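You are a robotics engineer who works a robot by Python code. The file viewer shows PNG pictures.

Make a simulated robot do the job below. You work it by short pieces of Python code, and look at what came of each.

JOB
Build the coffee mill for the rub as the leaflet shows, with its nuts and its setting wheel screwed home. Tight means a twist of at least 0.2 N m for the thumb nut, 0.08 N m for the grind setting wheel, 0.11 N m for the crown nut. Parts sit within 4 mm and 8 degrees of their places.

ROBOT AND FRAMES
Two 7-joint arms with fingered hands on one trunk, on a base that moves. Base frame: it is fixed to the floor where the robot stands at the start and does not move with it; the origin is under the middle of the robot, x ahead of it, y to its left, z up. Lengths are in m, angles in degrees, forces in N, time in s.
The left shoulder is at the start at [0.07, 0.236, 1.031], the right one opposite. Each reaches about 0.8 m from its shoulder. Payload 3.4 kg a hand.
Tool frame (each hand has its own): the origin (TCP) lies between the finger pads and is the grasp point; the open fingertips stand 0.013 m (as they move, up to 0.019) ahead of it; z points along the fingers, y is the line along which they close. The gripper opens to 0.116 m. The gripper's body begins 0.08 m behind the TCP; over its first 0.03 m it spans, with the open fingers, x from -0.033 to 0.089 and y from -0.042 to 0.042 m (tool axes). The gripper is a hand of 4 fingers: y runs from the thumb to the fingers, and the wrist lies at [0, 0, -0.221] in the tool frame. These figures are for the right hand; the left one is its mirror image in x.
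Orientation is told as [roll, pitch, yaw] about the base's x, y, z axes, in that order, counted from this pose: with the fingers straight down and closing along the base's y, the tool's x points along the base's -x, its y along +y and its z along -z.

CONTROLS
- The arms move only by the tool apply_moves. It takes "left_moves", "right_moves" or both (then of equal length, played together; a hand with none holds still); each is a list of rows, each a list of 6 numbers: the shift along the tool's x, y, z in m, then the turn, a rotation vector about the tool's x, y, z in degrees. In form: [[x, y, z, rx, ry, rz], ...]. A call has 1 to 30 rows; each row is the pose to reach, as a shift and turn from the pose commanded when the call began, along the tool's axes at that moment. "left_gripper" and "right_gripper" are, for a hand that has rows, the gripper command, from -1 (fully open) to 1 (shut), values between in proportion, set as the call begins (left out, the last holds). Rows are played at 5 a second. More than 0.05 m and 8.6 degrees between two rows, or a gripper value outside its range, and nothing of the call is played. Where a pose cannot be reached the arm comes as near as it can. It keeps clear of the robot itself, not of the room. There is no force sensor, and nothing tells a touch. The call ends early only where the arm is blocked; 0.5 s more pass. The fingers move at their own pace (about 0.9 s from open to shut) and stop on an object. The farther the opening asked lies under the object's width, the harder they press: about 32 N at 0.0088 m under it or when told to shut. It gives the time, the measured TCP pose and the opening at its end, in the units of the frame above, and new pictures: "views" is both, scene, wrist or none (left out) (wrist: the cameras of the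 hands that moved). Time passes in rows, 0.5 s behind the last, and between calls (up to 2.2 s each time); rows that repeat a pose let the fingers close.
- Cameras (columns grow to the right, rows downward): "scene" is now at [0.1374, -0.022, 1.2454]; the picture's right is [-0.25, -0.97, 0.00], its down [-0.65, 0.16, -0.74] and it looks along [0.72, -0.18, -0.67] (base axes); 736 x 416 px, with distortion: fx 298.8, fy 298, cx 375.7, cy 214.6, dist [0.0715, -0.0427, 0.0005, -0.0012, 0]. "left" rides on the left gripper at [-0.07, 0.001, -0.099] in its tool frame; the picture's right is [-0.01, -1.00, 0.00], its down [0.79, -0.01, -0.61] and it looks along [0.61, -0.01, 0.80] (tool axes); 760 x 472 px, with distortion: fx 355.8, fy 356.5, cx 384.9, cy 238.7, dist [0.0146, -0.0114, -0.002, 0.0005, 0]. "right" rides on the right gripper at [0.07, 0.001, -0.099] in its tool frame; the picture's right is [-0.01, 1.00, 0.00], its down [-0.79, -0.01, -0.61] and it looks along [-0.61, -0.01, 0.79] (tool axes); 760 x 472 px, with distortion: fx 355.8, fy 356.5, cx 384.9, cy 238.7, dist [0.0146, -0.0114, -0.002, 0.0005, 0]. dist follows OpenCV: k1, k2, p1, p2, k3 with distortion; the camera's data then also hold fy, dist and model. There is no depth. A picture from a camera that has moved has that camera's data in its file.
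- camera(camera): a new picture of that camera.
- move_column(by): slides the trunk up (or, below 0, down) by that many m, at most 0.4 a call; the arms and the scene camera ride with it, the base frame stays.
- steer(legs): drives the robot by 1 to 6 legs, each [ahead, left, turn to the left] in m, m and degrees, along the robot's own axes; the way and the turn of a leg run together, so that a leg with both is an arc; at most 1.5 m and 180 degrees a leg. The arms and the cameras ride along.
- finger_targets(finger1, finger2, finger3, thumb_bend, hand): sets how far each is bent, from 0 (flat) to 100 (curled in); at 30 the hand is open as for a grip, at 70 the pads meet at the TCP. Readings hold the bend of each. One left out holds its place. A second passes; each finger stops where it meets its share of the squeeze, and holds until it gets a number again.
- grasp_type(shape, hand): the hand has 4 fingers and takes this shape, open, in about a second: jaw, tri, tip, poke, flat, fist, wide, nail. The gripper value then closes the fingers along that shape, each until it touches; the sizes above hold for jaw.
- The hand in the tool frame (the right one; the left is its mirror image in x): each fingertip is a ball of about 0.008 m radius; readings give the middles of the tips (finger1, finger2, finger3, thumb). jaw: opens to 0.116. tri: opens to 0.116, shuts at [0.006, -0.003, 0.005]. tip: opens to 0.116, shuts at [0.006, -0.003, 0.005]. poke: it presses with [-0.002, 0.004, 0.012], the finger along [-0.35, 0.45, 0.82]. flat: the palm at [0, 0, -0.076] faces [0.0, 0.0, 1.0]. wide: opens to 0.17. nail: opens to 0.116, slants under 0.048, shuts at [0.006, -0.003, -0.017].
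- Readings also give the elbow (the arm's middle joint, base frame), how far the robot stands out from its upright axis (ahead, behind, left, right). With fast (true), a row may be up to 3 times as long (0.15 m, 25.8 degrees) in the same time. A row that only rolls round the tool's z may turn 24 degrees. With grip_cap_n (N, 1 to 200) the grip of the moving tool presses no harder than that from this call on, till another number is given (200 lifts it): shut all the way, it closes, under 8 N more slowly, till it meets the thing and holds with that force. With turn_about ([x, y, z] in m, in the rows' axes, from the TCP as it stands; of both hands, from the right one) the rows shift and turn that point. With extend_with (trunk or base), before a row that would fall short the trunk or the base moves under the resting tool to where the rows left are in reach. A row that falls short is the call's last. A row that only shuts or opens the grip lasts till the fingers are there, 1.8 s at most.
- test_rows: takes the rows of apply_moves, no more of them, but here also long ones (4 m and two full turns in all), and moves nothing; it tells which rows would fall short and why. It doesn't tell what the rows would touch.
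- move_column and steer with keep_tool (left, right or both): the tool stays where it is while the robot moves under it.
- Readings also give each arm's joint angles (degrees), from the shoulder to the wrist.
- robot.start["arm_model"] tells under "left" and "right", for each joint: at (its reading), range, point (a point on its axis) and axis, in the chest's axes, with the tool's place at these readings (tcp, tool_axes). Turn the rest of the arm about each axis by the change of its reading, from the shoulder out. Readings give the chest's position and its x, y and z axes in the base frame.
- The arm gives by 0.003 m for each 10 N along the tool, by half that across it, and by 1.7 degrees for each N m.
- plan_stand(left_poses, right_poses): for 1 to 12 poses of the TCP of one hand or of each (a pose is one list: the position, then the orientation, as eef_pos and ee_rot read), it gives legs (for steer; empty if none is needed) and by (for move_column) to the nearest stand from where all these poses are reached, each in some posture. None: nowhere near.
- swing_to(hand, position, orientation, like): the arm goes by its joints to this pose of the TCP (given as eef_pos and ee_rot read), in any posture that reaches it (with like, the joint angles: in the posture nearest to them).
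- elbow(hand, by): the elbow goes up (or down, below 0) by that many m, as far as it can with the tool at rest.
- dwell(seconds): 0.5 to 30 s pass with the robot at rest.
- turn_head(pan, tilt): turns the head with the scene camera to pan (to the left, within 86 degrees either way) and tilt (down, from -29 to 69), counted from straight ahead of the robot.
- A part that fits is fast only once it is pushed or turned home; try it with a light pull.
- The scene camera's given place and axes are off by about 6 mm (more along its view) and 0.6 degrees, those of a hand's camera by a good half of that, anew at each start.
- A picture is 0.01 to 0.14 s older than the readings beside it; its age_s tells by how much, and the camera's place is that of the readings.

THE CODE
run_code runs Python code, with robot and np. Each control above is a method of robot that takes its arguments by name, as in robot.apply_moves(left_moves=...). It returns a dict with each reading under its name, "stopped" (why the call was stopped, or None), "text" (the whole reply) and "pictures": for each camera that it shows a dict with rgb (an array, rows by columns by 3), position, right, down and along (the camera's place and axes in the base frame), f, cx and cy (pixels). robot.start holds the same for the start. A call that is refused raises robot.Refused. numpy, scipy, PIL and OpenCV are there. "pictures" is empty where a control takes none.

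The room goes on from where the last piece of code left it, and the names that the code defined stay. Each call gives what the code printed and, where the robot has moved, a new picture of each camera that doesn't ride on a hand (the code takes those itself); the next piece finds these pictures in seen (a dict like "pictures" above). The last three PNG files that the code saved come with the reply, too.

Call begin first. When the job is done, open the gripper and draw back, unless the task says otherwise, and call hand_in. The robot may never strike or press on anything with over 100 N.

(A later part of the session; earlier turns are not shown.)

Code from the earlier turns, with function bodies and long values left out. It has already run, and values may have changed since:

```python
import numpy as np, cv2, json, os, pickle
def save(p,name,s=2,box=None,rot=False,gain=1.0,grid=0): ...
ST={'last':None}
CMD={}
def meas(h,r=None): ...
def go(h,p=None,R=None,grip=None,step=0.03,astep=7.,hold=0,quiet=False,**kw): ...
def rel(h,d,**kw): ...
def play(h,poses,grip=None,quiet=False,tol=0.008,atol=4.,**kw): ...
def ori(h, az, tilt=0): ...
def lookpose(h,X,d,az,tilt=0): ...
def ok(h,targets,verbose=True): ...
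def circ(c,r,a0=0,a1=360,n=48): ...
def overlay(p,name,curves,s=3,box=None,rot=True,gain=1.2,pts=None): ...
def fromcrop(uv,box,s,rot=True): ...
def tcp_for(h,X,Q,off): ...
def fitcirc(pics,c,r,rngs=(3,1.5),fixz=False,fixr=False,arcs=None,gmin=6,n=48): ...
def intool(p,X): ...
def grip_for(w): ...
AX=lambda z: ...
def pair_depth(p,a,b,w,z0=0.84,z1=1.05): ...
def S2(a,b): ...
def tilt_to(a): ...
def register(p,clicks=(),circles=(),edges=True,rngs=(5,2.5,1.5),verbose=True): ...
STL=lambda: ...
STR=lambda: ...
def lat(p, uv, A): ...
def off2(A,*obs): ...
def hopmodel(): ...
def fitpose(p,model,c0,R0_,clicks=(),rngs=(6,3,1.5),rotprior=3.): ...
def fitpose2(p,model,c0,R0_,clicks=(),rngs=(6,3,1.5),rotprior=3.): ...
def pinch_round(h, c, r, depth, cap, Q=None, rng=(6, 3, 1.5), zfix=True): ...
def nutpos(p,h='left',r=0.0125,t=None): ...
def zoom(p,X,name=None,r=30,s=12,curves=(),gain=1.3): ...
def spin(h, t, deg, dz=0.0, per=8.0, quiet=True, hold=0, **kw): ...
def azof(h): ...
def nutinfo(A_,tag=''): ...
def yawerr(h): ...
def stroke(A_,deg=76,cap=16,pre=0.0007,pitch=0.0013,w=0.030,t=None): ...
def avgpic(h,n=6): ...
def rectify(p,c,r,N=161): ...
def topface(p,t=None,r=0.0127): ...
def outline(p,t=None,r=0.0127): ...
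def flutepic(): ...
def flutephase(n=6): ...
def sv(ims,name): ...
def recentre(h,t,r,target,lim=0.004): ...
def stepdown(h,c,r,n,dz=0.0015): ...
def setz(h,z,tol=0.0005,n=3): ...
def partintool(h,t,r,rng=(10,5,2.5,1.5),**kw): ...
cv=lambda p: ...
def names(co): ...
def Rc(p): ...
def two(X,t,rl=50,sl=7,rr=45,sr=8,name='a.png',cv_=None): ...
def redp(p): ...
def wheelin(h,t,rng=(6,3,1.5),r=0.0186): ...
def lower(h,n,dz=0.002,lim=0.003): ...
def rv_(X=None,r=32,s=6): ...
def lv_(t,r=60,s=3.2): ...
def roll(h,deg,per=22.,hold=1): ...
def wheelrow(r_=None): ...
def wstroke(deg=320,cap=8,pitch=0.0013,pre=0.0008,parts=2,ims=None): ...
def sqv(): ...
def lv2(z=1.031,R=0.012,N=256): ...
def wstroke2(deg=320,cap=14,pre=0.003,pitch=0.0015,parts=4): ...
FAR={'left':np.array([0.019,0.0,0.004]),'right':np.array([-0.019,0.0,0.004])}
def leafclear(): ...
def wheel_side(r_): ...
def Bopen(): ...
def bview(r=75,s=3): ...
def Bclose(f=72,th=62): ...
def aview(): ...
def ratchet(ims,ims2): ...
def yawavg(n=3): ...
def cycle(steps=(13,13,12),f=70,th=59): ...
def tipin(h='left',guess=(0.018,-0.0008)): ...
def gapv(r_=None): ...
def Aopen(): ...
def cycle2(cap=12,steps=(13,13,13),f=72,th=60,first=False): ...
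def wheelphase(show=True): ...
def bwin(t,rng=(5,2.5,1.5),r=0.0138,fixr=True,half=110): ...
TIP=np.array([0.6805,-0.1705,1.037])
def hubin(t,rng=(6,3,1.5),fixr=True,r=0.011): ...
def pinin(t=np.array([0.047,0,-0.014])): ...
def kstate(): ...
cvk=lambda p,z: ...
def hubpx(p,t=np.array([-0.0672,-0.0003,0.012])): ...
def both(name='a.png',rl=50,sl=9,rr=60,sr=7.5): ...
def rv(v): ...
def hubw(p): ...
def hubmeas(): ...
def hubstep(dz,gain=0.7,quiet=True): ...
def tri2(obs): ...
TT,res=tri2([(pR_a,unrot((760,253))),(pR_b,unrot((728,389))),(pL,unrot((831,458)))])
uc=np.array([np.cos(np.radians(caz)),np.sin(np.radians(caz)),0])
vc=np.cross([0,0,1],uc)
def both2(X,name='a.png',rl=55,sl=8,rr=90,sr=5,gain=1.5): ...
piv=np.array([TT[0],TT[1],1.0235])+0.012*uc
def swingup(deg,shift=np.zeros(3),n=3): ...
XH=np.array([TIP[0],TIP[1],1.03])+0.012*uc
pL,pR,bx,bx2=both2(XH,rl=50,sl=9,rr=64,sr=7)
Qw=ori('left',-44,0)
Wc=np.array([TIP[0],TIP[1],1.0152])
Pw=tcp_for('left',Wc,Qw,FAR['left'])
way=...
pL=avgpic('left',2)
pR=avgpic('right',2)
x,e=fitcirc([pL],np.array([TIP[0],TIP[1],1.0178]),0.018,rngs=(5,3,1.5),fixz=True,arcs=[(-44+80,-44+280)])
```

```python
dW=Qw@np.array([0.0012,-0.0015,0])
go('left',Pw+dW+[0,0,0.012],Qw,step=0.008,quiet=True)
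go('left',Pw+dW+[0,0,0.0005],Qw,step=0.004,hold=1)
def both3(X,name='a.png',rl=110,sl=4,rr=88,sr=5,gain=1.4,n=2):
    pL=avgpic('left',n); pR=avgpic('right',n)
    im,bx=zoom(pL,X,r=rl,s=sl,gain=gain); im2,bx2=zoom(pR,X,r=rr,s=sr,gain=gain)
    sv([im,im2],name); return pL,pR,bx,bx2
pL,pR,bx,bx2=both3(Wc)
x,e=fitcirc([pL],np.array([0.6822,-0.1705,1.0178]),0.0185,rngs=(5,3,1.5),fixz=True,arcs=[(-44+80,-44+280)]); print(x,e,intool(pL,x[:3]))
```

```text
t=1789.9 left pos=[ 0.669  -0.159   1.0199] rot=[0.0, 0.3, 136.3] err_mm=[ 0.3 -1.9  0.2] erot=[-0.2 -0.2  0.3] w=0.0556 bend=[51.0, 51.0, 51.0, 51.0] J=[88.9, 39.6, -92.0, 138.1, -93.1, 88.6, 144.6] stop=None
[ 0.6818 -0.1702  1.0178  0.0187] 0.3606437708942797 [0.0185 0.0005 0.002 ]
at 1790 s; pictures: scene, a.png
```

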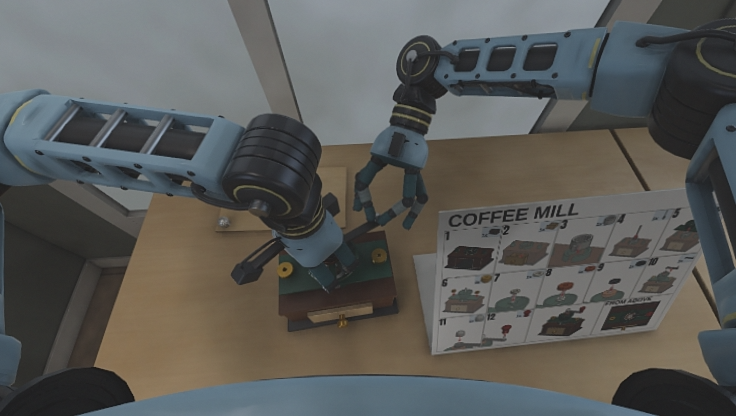

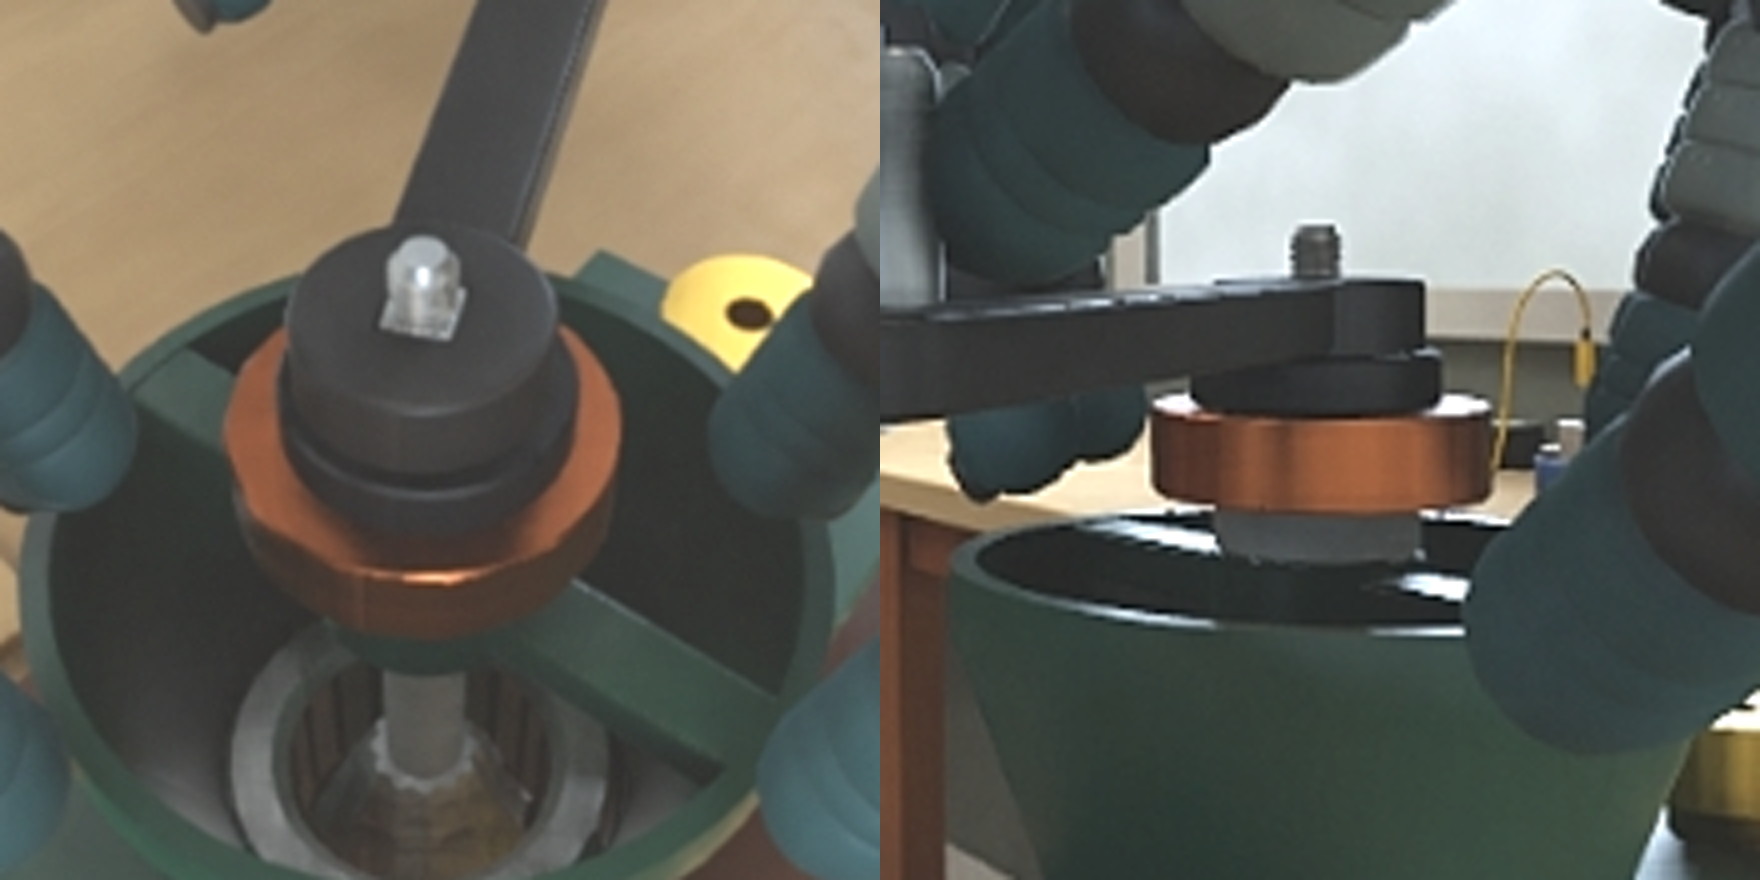

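```python
rel('left',[0,0,-0.002],hold=1,quiet=True)
y_free0=yawerr('left')[0]
go('left',grip=1,hold=4,grip_cap_n=16); print(ST['last']['left_fingertips'])
pL0,pR0,bx,bx2=both3(Wc,'a.png')
tW=np.array([0.0187,0.0003,0.004])
for k in range(3):
    spin('left',tW,-8,per=4,hold=1); print(round(yawerr('left')[0],2),(meas('left')[0]-CMD['left'][0]).round(4),(meas('right')[0]-CMD['right'][0]).round(4),ST['last']['right_fingertips'][1:3])
pL1,pR1,bx,bx2=both3(Wc,'b.png'); print(y_free0)
```

```text
t=1796.8 left pos=[ 0.6692 -0.1594  1.0176] rot=[0.0, 0.3, 136.3] err_mm=[ 0.5 -2.3 -0.1] erot=[-0.2 -0.2  0.3] w=0.01 bend=[71.0, 59.0, 59.0, 72.0] J=[88.6, 39.6, -92.3, 138.1, -93.5, 88.5, 144.7] stop=None
[[-0.0191, 0.0057, 0.0041], [0.0194, 0.0229, 0.0049], [0.0177, -0.0238, 0.0047], [-0.019, -0.0039, 0.0036]]
0.62 [ 0.0012 -0.0015  0.0005] [-0.0002 -0.0003  0.0008] [[-0.0186, 0.0102, 0.0047], [-0.0192, -0.0091, 0.0043]]
0.27 [ 0.0023 -0.0038  0.0005] [-0.0005  0.0004 -0.0005] [[-0.0186, 0.0102, 0.0047], [-0.0192, -0.0091, 0.0043]]
0.71 [ 0.0025 -0.0056 -0.0009] [-0.0021 -0.001  -0.0008] [[-0.0186, 0.0102, 0.0047], [-0.0192, -0.0091, 0.0043]]
0.2767538494750163
at 1801 s; pictures: scene, a.png, b.png
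```

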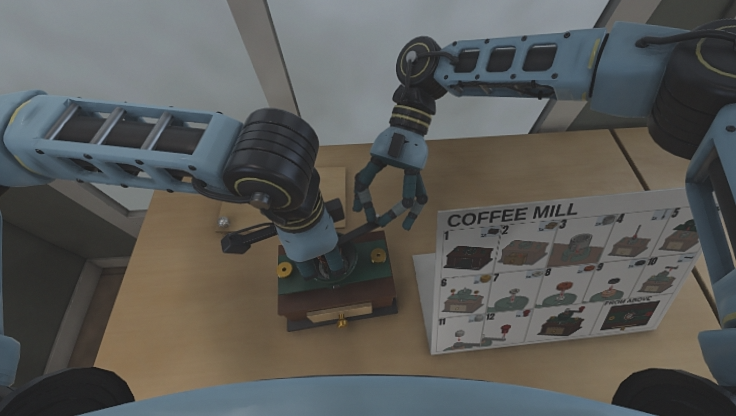

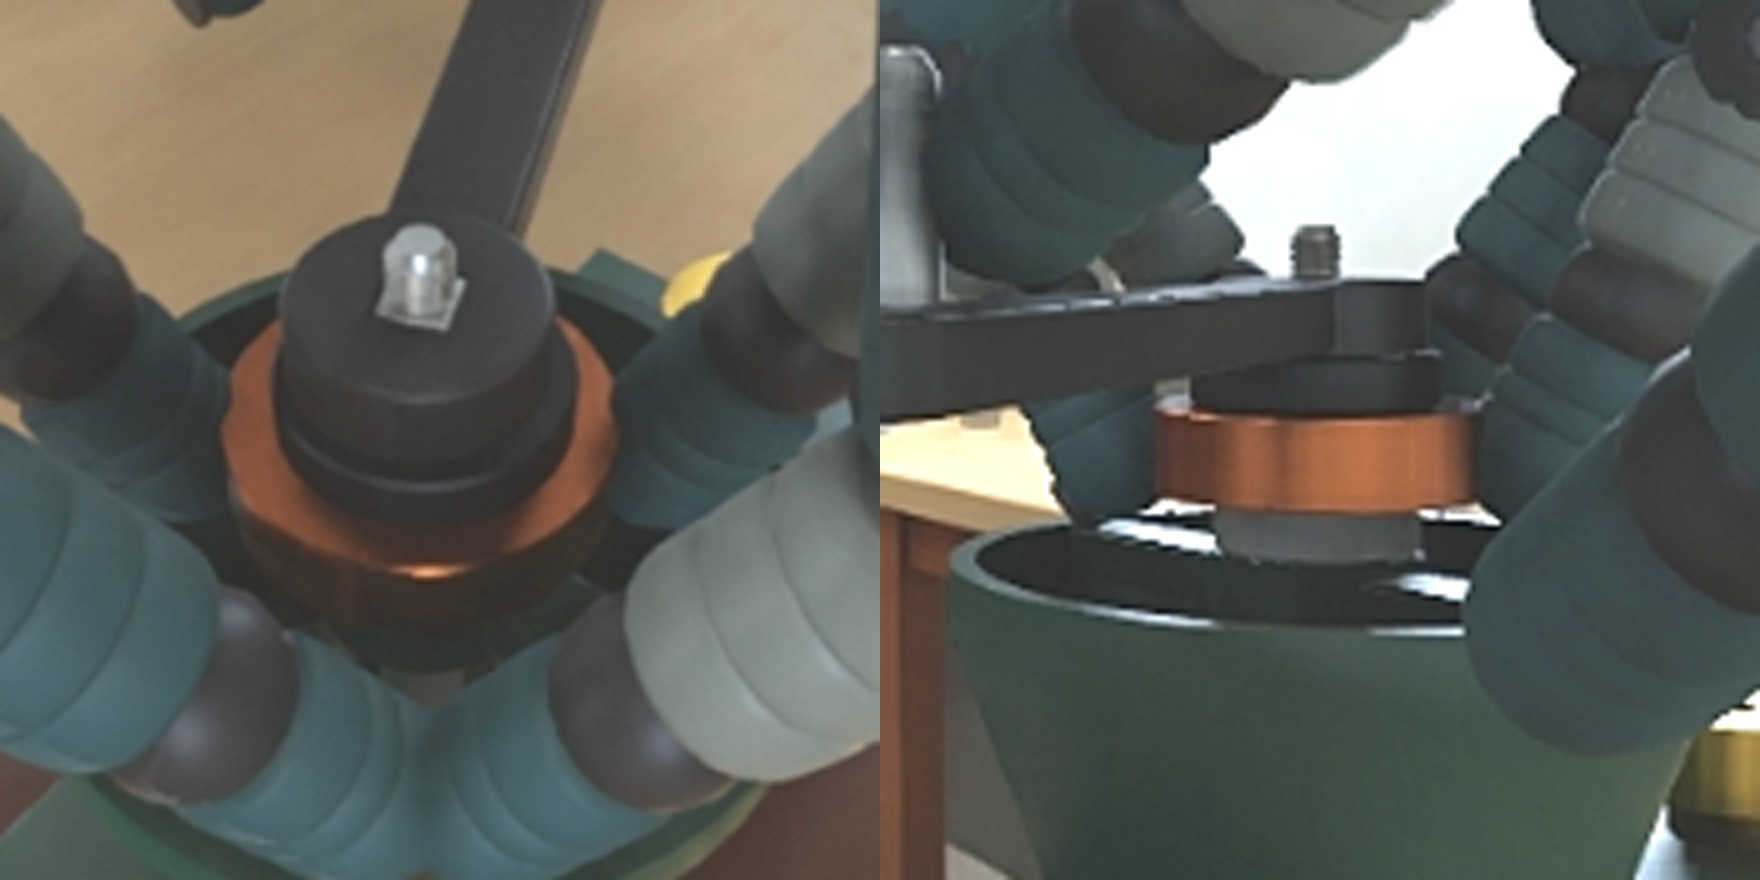

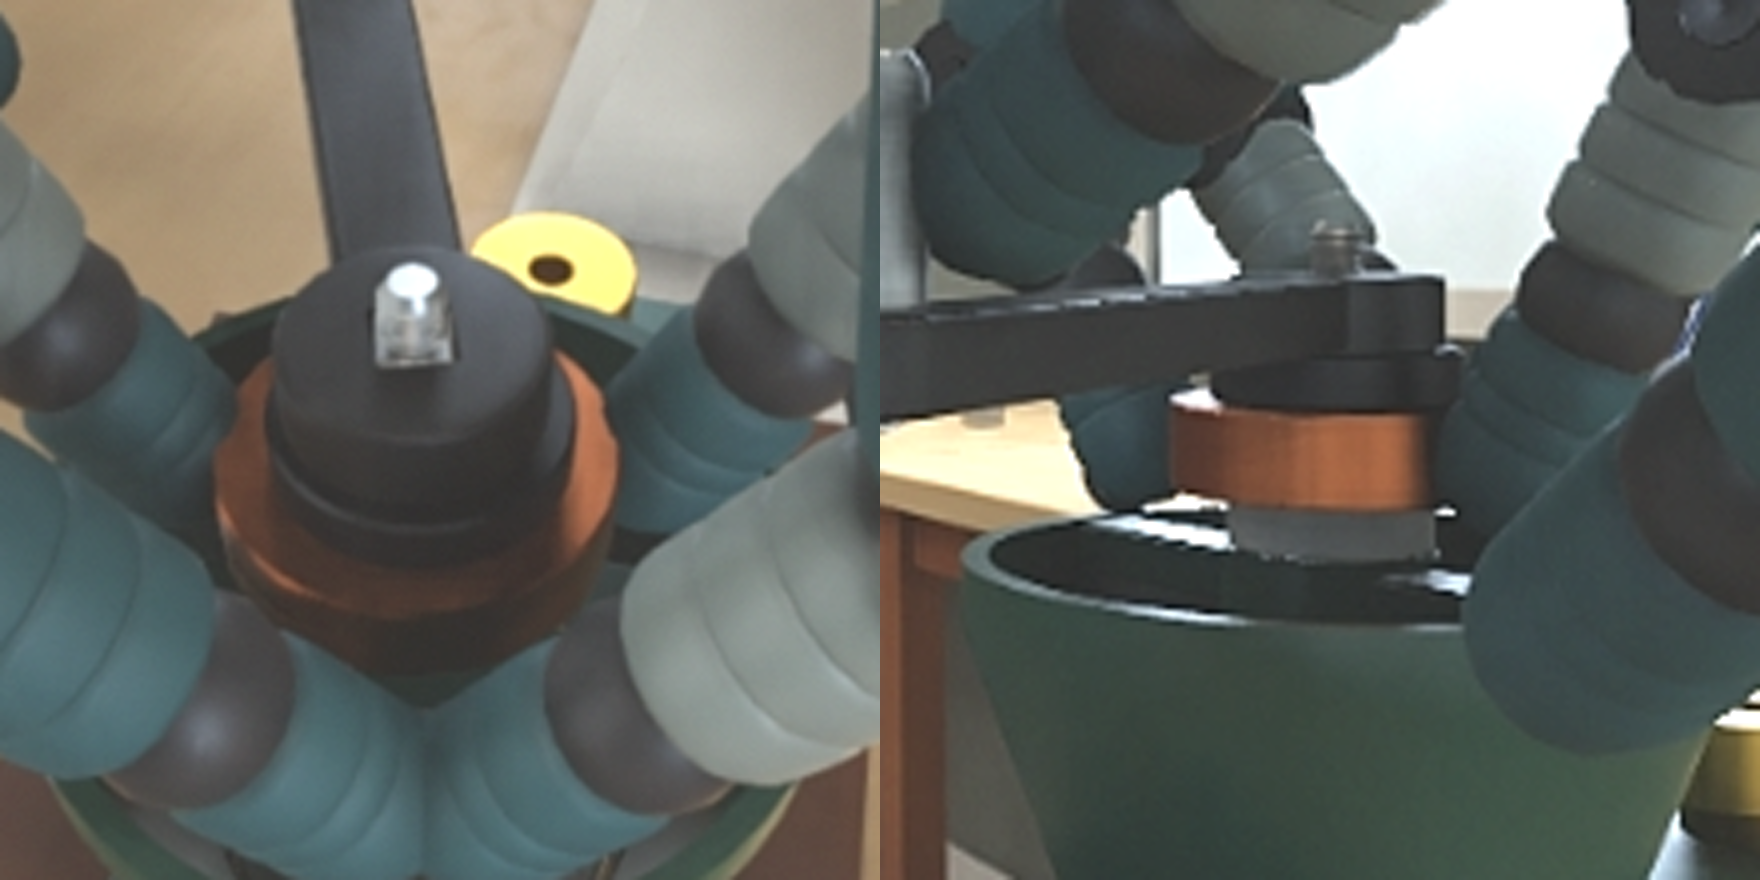

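```python
yh=yawavg(4); print('held',yh,ST['last']['left_joint angles'])
pLh=avgpic('left',3)
go('left',grip=grip_for(0.056),hold=3)
pLf=avgpic('left',3)
yf=yawavg(4); print('free',yf,ST['last']['left_joint angles'],'Nm',(yh[0]-yf[0])/1.7)
pL2,pR2,bx,bx2=both3(Wc,'a.png')
```

```text
held (0.69, array([ 2.5, -5.6, -0.8])) [88.6, 40.4, -92.1, 136.9, -93.3, 88.4, 119.1]
t=1807.2 left pos=[ 0.6772 -0.1558  1.017 ] rot=[0.1, 0.3, 112.2] err_mm=[ 1.9 -3.  -0.7] erot=[-0.3 -0.   0.2] w=0.0564 bend=[51.0, 50.0, 50.0, 51.0] J=[88.6, 40.6, -92.1, 137.1, -93.2, 88.4, 118.6] stop=None
free (0.26, array([ 1.9, -3. , -0.7])) [88.6, 40.6, -92.1, 137.1, -93.2, 88.4, 118.6] Nm 0.2529411764705882
at 1809 s; pictures: scene, a.png
```

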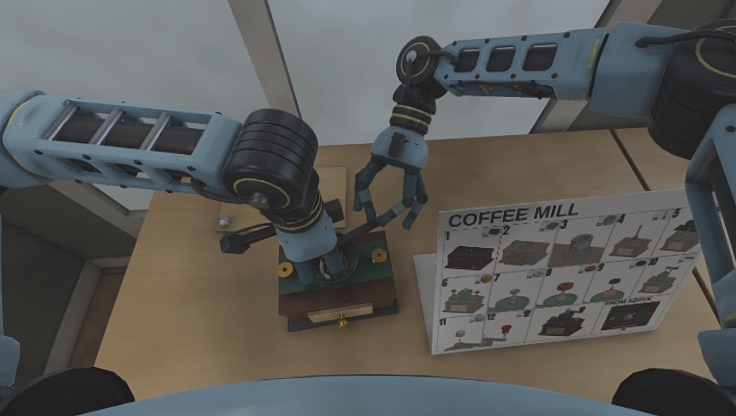

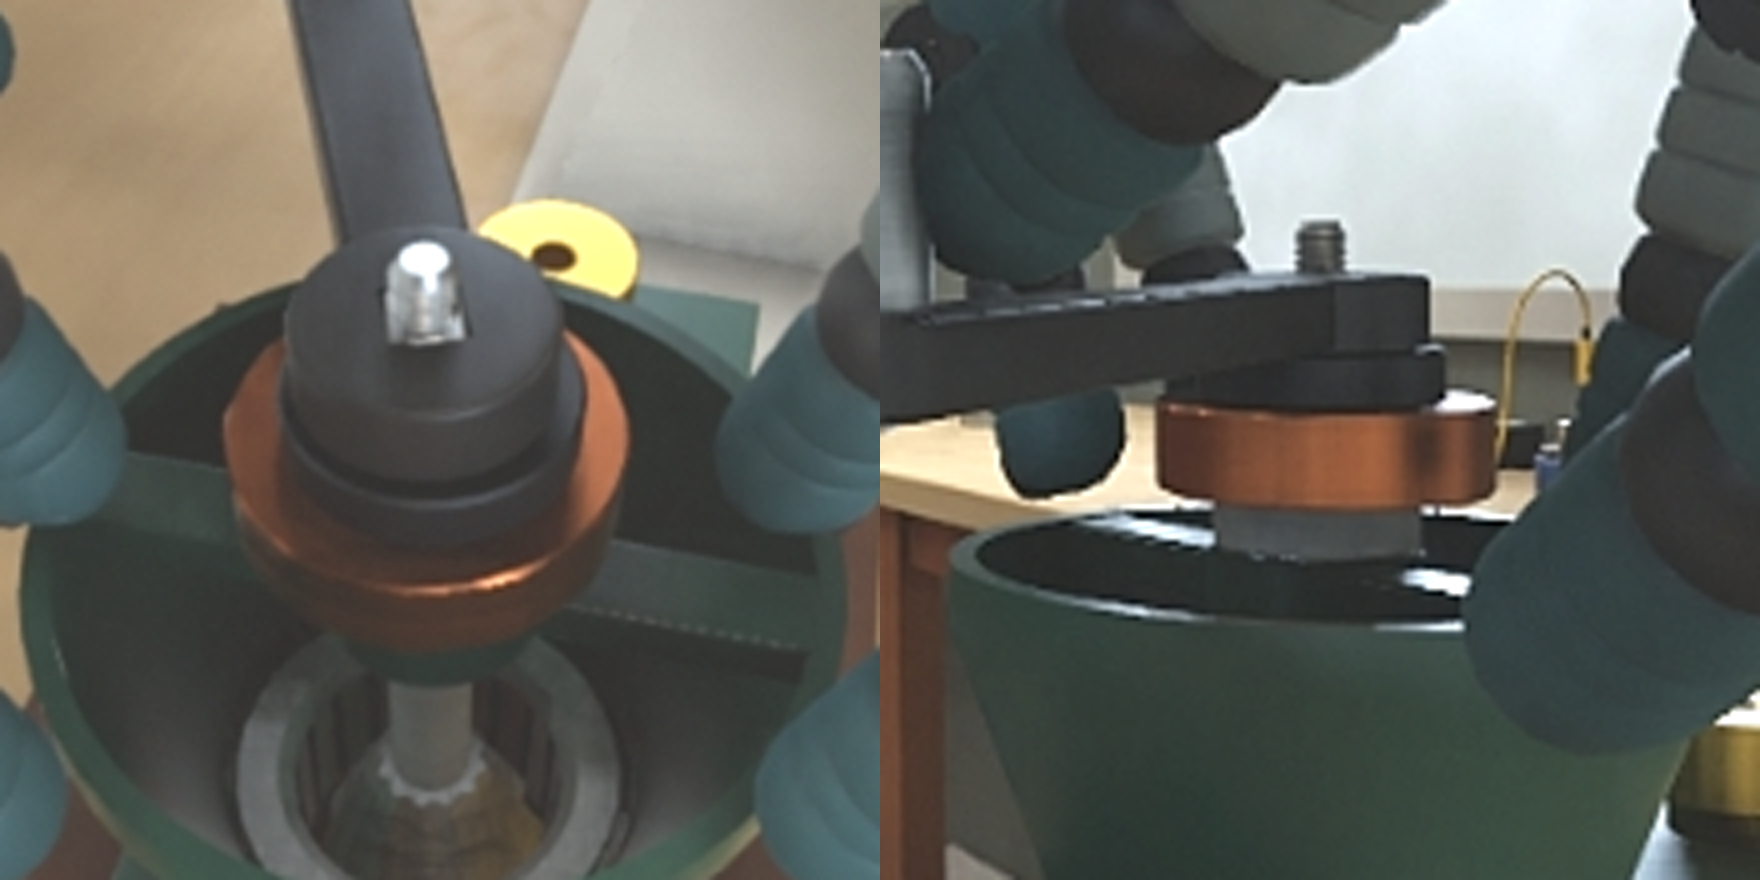

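```python
go('left',CMD['left'][0]+[0,0,0.03],step=0.008,quiet=True)
go('left',CMD['left'][0]+[0,0.005,0.045],step=0.015,quiet=True)
CN=np.array([0.815,0.092,0.860])
OC=lookpose('left',CN,0.19,-70,-30); print(OC[0])
way=[(np.array([0.72,-0.02,1.11]),ori('left',-70,0)),(np.array([0.79,0.14,1.00]),ori('left',-70,-15)),OC]
print(ok('left',way))
go('left',way[0][0],way[0][1],step=0.025,quiet=True)
go('left',way[1][0],way[1][1],step=0.025,hold=1)
print(meas('right')[0]-CMD['right'][0],ST['last']['chest position'])
pL=avgpic('left',2); save(pL,'l.png',rot=True,gain=1.2)
```

```text
[0.7918 0.1531 0.8813]
True
t=1815.8 left pos=[0.7901 0.1399 0.9972] rot=[0.0, 15.2, 110.4] err_mm=[ 0.1 -0.1 -2.8] erot=[-0.2 -0.1  0.4] w=0.0564 bend=[51.0, 50.0, 50.0, 51.0] J=[76.8, 91.2, -84.3, 110.9, -80.3, 73.1, 37.5] stop=None
[-0.0014  0.0004 -0.0001] [0.3867, -0.2415, 1.2541]
at 1816 s; pictures: scene, l.png
```

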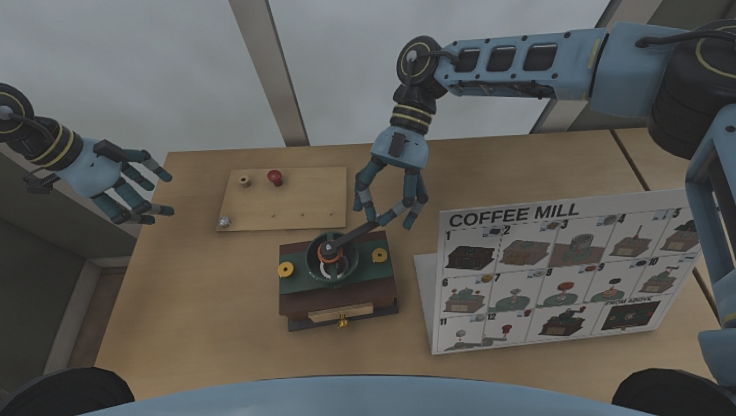

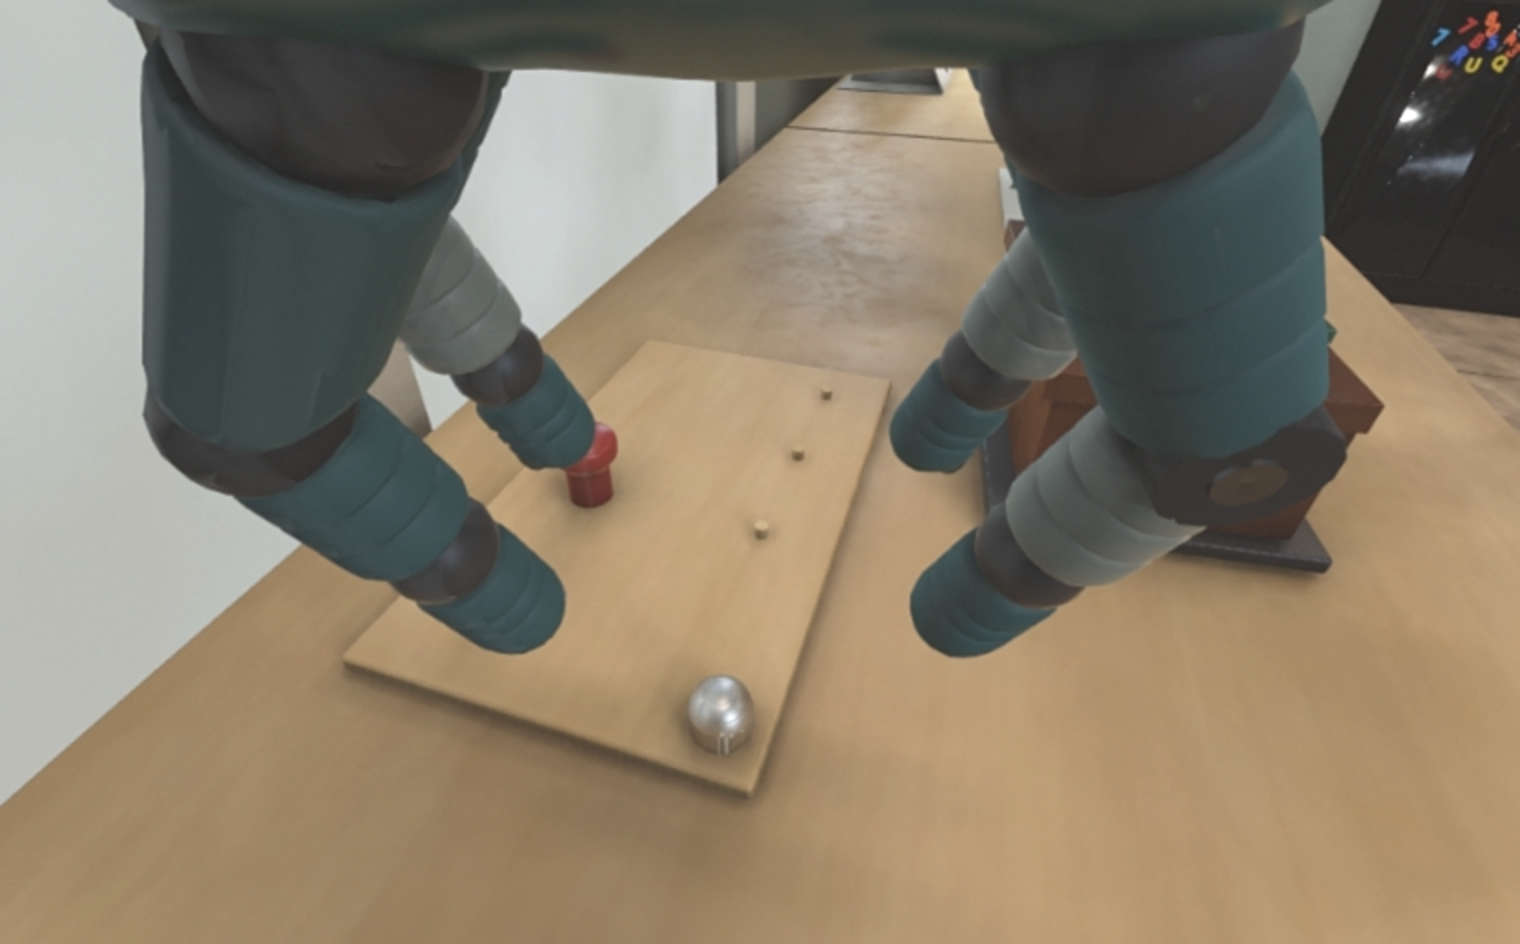

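```python
pC0=pL
OC=lookpose('left',CN+[0,0,0.002],0.16,-70,-30); print(OC[0])
go('left',OC[0]+[0,0,0.03],OC[1],step=0.02,quiet=True)
go('left',OC[0]+[0,0,0.006],OC[1],step=0.008,hold=1)
pC1=avgpic('left',4)
im,bx=zoom(pC1,CN,r=45,s=10,gain=1.2); im0,bx0=zoom(pC0,CN,r=45,s=10,gain=1.2); sv([im,im0],'a.png'); print(bx,bx0)
```

```text
[0.8016 0.1271 0.8719]
t=1818.5 left pos=[0.8024 0.1267 0.8763] rot=[0.0, 30.3, 110.1] err_mm=[ 0.8 -0.4 -1.6] erot=[-0.3 -0.1  0.1] w=0.0564 bend=[51.0, 50.0, 50.0, 51.0] J=[62.1, 83.7, -93.4, 95.5, -61.9, 46.9, 12.2] stop=None
(344, 177, 434, 267) (352, 73, 442, 163)
at 1819 s; pictures: scene, a.png
```

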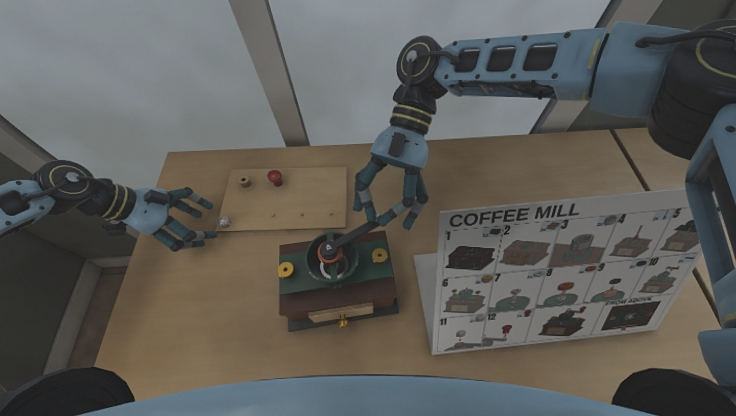

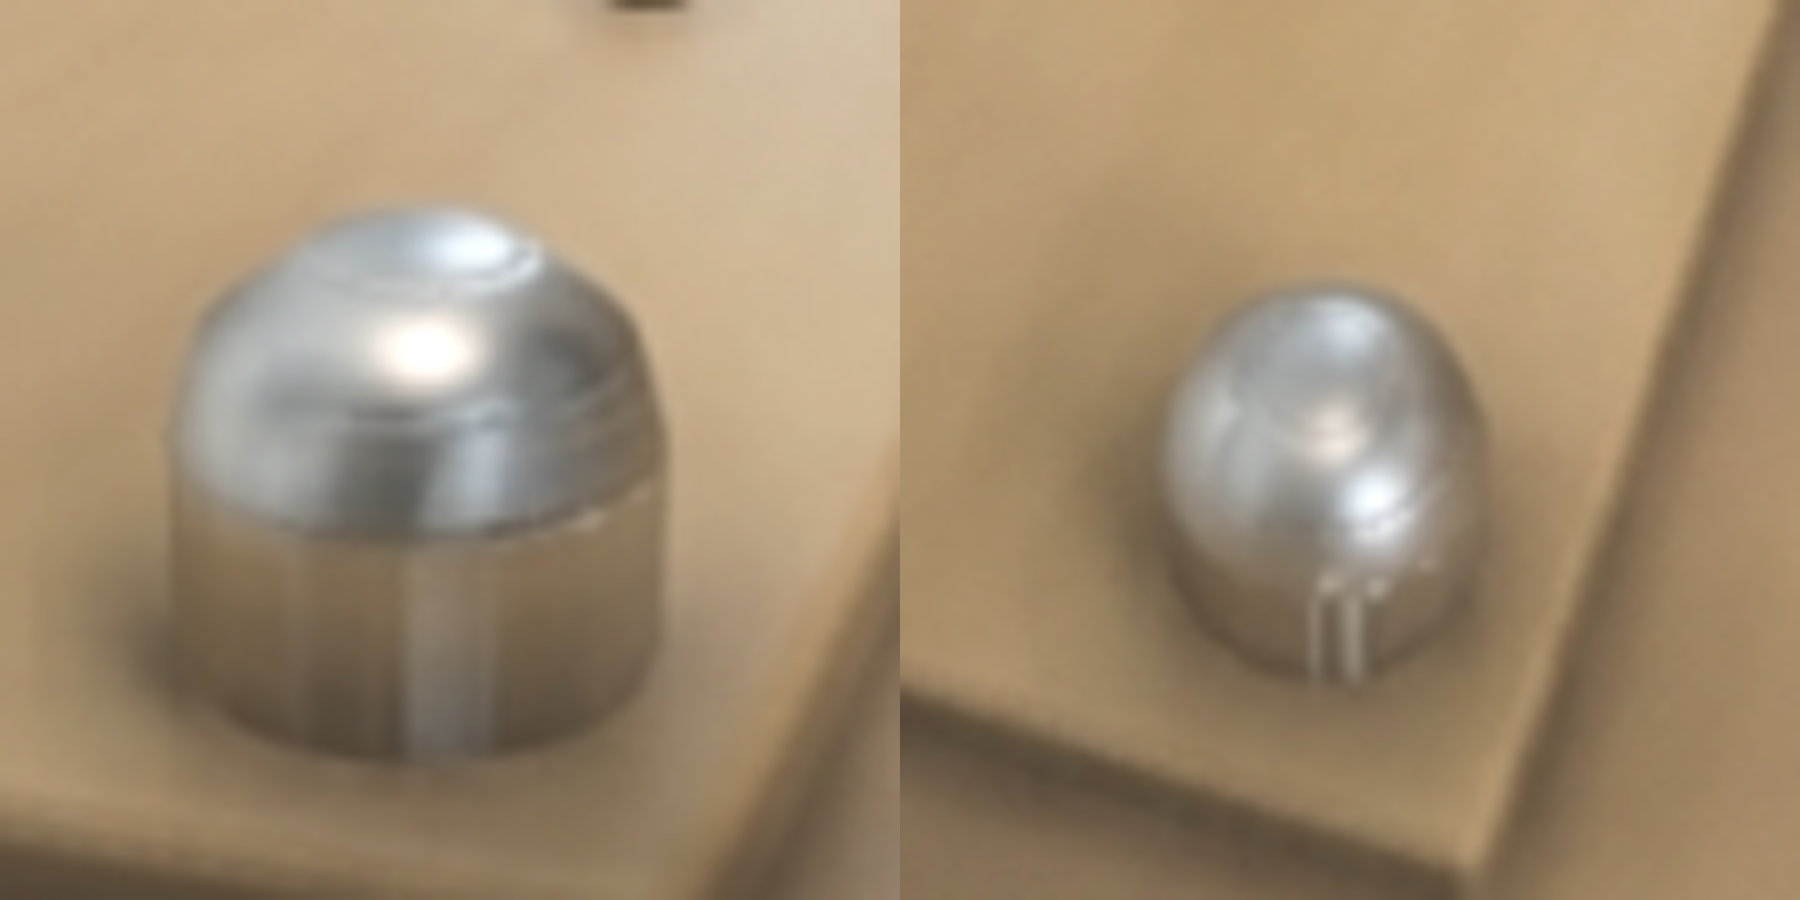

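```python
cb,res=tri2([(pC1,fromcrop((417,438),bx,10)),(pC0,fromcrop((1325-900,455),bx0,10))]); print(cb,res)
x,e=fitcirc([pC1,pC0],cb,0.0113,rngs=(3,1.5),arcs=[(-70+95,-70+265)]*2,fixr=False); print(x,e)
xb,e=fitcirc([pC1,pC0],cb-[0,0,0.011],0.0113,rngs=(3,1.5),arcs=[(-70+100,-70+260)]*2,fixr=False,gmin=3); print(xb,e)
Qn=ori('left',-60,0)
cn=cb.copy()
go('left',CMD['left'][0]+[0,0,0.03],step=0.015,quiet=True)
go('left',tcp_for('left',np.r_[cn[:2],0.90],Qn,FAR['left']),Qn,grip=grip_for(0.036),step=0.012,hold=1)
go('left',tcp_for('left',np.r_[cn[:2],0.872],Qn,FAR['left']),Qn,step=0.007,hold=1)
p=avgpic('left',3)
im,bx=zoom(p,cn,r=110,s=4,gain=1.2,curves=[circ(cn,0.0113)[0]]); sv([im],'a.png'); print(intool(p,cn))
```

```text
[0.8154 0.0935 0.8606] [-0.1 -0.   0.2  0. ]
[0.8149 0.0936 0.8612 0.011 ] 0.22012463547253888
[0.8156 0.0931 0.8499 0.0115] 0.11363617461570896
t=1821.1 left pos=[0.8059 0.1074 0.9012] rot=[0.1, 0.3, 120.3] err_mm=[ 0.  -2.6 -2.8] erot=[-0.3 -0.1  0.3] w=0.0355 bend=[58.0, 58.0, 58.0, 58.0] J=[70.0, 73.9, -90.3, 106.7, -101.2, 72.7, 64.7] stop=None
t=1822.4 left pos=[0.8065 0.1082 0.8739] rot=[0.1, 0.3, 120.2] err_mm=[ 0.6 -1.8 -2.1] erot=[-0.3 -0.1  0.2] w=0.0355 bend=[58.0, 58.0, 58.0, 58.0] J=[67.1, 71.6, -91.5, 103.8, -103.1, 69.0, 64.6] stop=None
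[0.0189 0.     0.0155]
at 1822 s; pictures: scene, a.png
```

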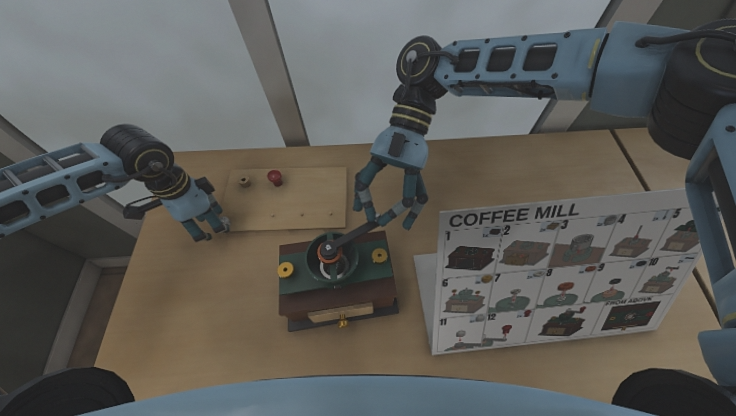

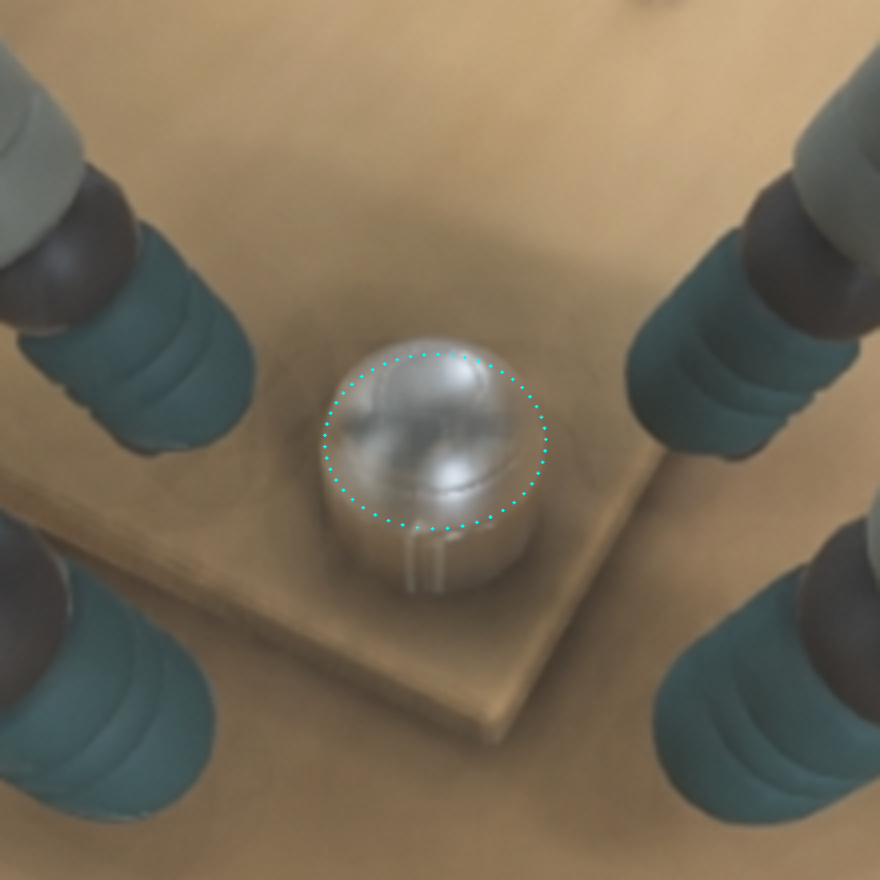

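```python
rel('left',Qn@np.array([0,-0.0007,0]),quiet=True)
go('left',grip=grip_for(0.031),hold=1,quiet=True)
rel('left',[0,0,-0.006],hold=1,quiet=True)
rel('left',[0,0,-0.005],hold=1)
p=avgpic('left',3); print(p['T'],CMD['left'][0])
x,e=fitcirc([p],cn,0.0113,rngs=(3,1.5),arcs=[(-60+95,-60+265)],fixr=True,fixz=True); print(x,e,intool(p,x[:3]))
im,bx=zoom(p,cn,r=110,s=4,gain=1.2,curves=[circ(cn,0.0113)[0],circ(cn-[0,0,0.011],0.0113,30,210)[0]]); sv([im],'a.png'); print(intool(p,cn),ST['last']['left_fingertips'])
```

```text
t=1825.2 left pos=[0.8071 0.1098 0.8621] rot=[0.1, 0.3, 120.2] err_mm=[ 0.6 -0.6 -2.9] erot=[-0.3 -0.1  0.2] w=0.0303 bend=[59.0, 59.0, 59.0, 59.0] J=[66.0, 70.9, -91.9, 102.5, -103.7, 67.6, 64.5] stop=None
[0.8065 0.1104 0.865 ] [0.8065 0.1104 0.865 ]
[0.8151 0.0948 0.8606 0.0113] 0.2316033907268203 [0.0178 0.0004 0.0045]
[0.019  0.0008 0.0045] [[-0.0191, 0.024, 0.0046], [0.0192, 0.024, 0.0049], [0.0182, -0.0233, 0.0044], [-0.0189, -0.023, 0.0048]]
at 1825 s; pictures: scene, a.png
```

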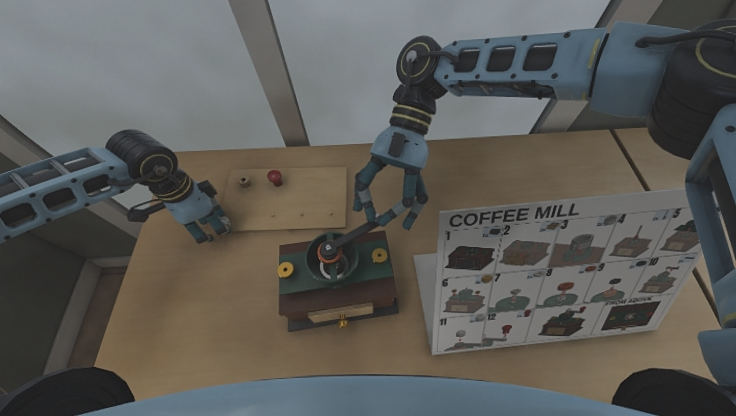

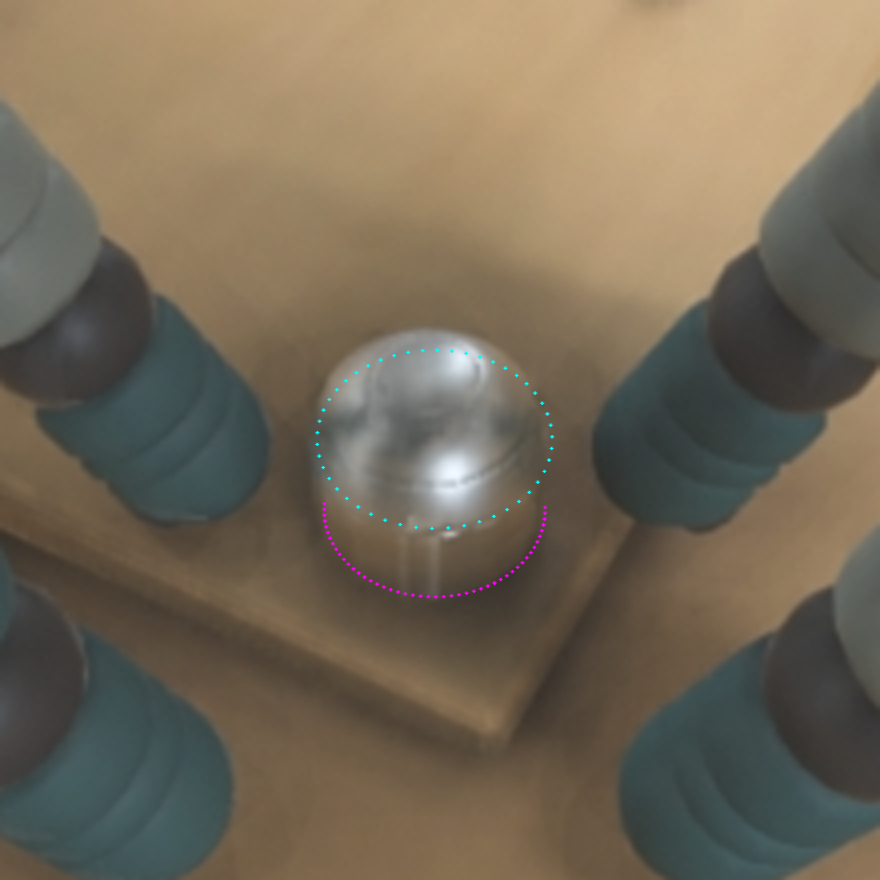

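```python
rel('left',Qn@np.array([-0.0004,0,0])+[0,0,-0.0007],hold=1)
go('left',grip=1,hold=4,grip_cap_n=12); print(ST['last']['left_fingertips'])
pa=avgpic('left',2)
rel('left',[0,0,0.004],hold=1,quiet=True); rel('left',[0,0,0.008],hold=1); print(ST['last']['left_fingertips'])
pb=avgpic('left',2)
tN=np.array([0.0185,0.0005,0.004])
sv([zoom(q,q['T']+q['TQ']@tN,r=80,s=5,gain=1.2)[0] for q in (pa,pb)],'a.png')
```

```text
t=1825.6 left pos=[0.8071 0.1098 0.862 ] rot=[0.0, 0.3, 120.2] err_mm=[ 0.8 -0.9 -2.3] erot=[-0.3 -0.2  0.2] w=0.0303 bend=[59.0, 59.0, 59.0, 59.0] J=[66.0, 70.9, -91.9, 102.5, -103.7, 67.6, 64.5] stop=None
t=1828.0 left pos=[0.8072 0.1098 0.8619] rot=[0.0, 0.3, 120.2] err_mm=[ 0.9 -0.9 -2.4] erot=[-0.3 -0.2  0.2] w=0.0056 bend=[71.0, 64.0, 65.0, 72.0] J=[66.0, 70.8, -91.9, 102.5, -103.7, 67.6, 64.5] stop=None
[[-0.0182, 0.0057, 0.0042], [0.019, 0.0168, 0.0056], [0.0189, -0.0158, 0.0039], [-0.0188, -0.0052, 0.0036]]
t=1829.5 left pos=[0.807  0.1089 0.874 ] rot=[0.0, 0.3, 120.2] err_mm=[ 0.7 -1.8 -2.3] erot=[-0.3 -0.2  0.2] w=0.0056 bend=[71.0, 64.0, 65.0, 72.0] J=[66.9, 71.8, -91.1, 104.0, -103.2, 69.2, 64.7] stop=None
[[-0.0182, 0.0057, 0.0042], [0.019, 0.0168, 0.0056], [0.0189, -0.0158, 0.0039], [-0.0188, -0.0052, 0.0036]]
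at 1829 s; pictures: scene, a.png
```

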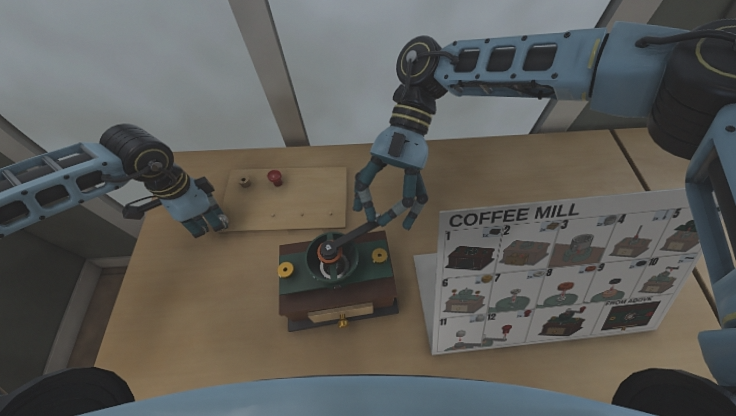

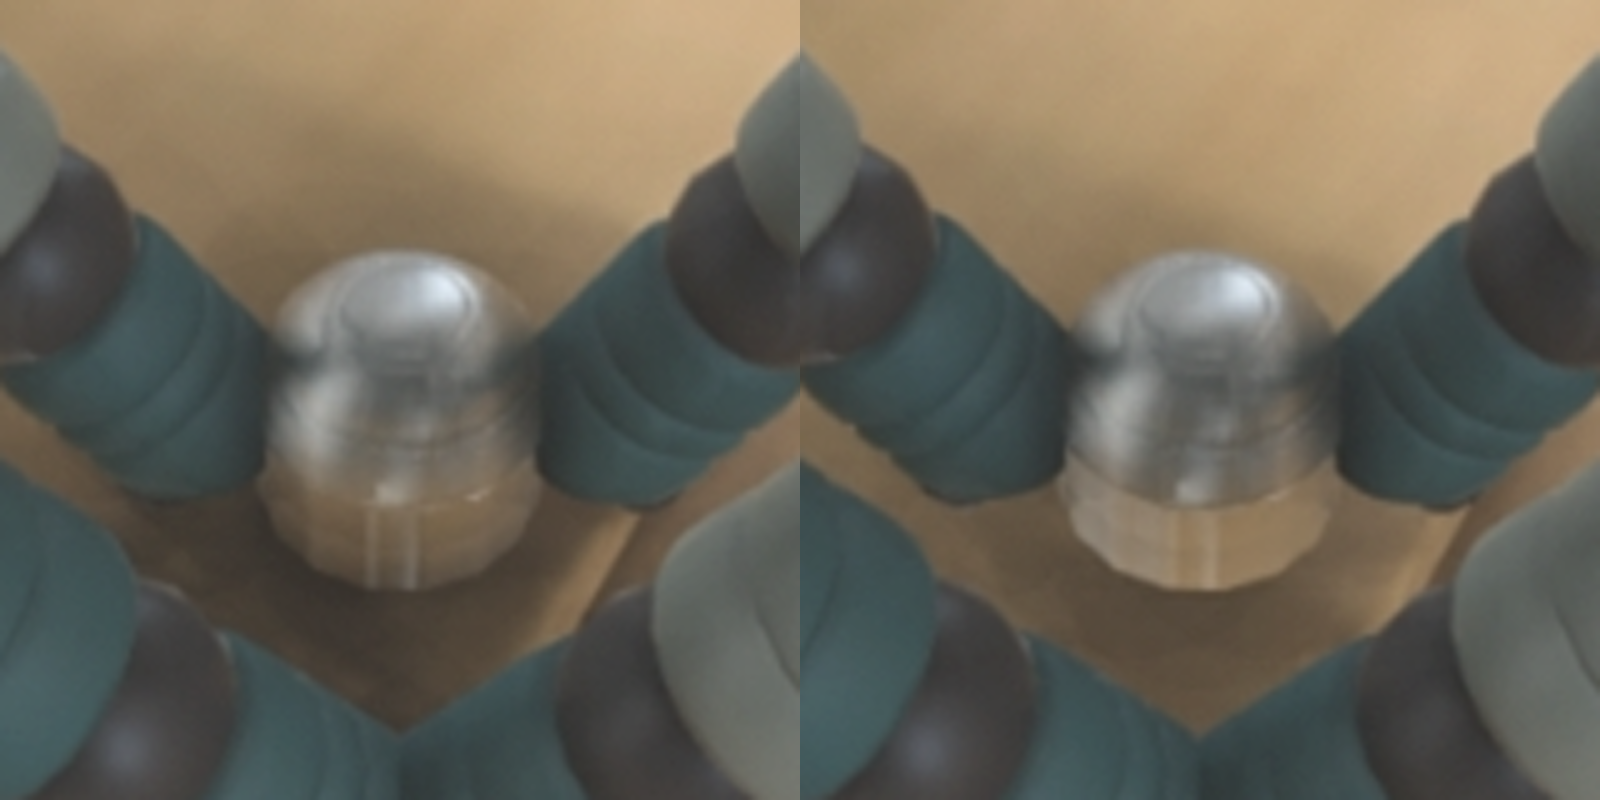

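```python
tNb=np.array([0.0185,0.0005,0.0147])  # nut underside centre in tool
go('left',CMD['left'][0]+[0,0,0.10],step=0.015,quiet=True)
go('left',np.array([0.77,0.03,1.10]),ori('left',-90,0),step=0.02,quiet=True)
Qn=ori('left',-115,0)
tipL=np.array([0.6815,-0.1700,1.0386])
go('left',tcp_for('left',tipL+[0,0,0.04],Qn,tNb),Qn,step=0.015,quiet=True)
go('left',tcp_for('left',tipL+[0,0,0.012],Qn,tNb),Qn,step=0.007,hold=2)
def both4(name='a.png',rl=70,sl=6,rr=52,sr=8,n=3):
    pL=avgpic('left',n); pR=avgpic('right',n)
    im,bx=zoom(pL,pL['T']+pL['TQ']@(tNb+[0,0,0.003]),r=rl,s=sl,gain=1.3); im2,bx2=zoom(pR,np.array([0.681,-0.1705,1.040]),r=rr,s=sr,gain=1.4)
    sv([im,im2],name); return pL,pR,bx,bx2
pL,pR,bx,bx2=both4(); print(bx,bx2,meas('right')[0]-CMD['right'][0])
```

```text
t=1838.0 left pos=[ 0.6915 -0.155   1.0649] rot=[-0.1, 0.0, 65.2] err_mm=[ 1.7 -1.6 -0.4] erot=[-0.  -0.1  0.2] w=0.0056 bend=[71.0, 64.0, 65.0, 72.0] J=[83.6, 39.5, -78.9, 134.2, -89.0, 98.4, 69.4] stop=None
(317, 166, 457, 306) (241, 201, 345, 305) [-0.0007  0.0021 -0.0001]
at 1838 s; pictures: scene, a.png
```

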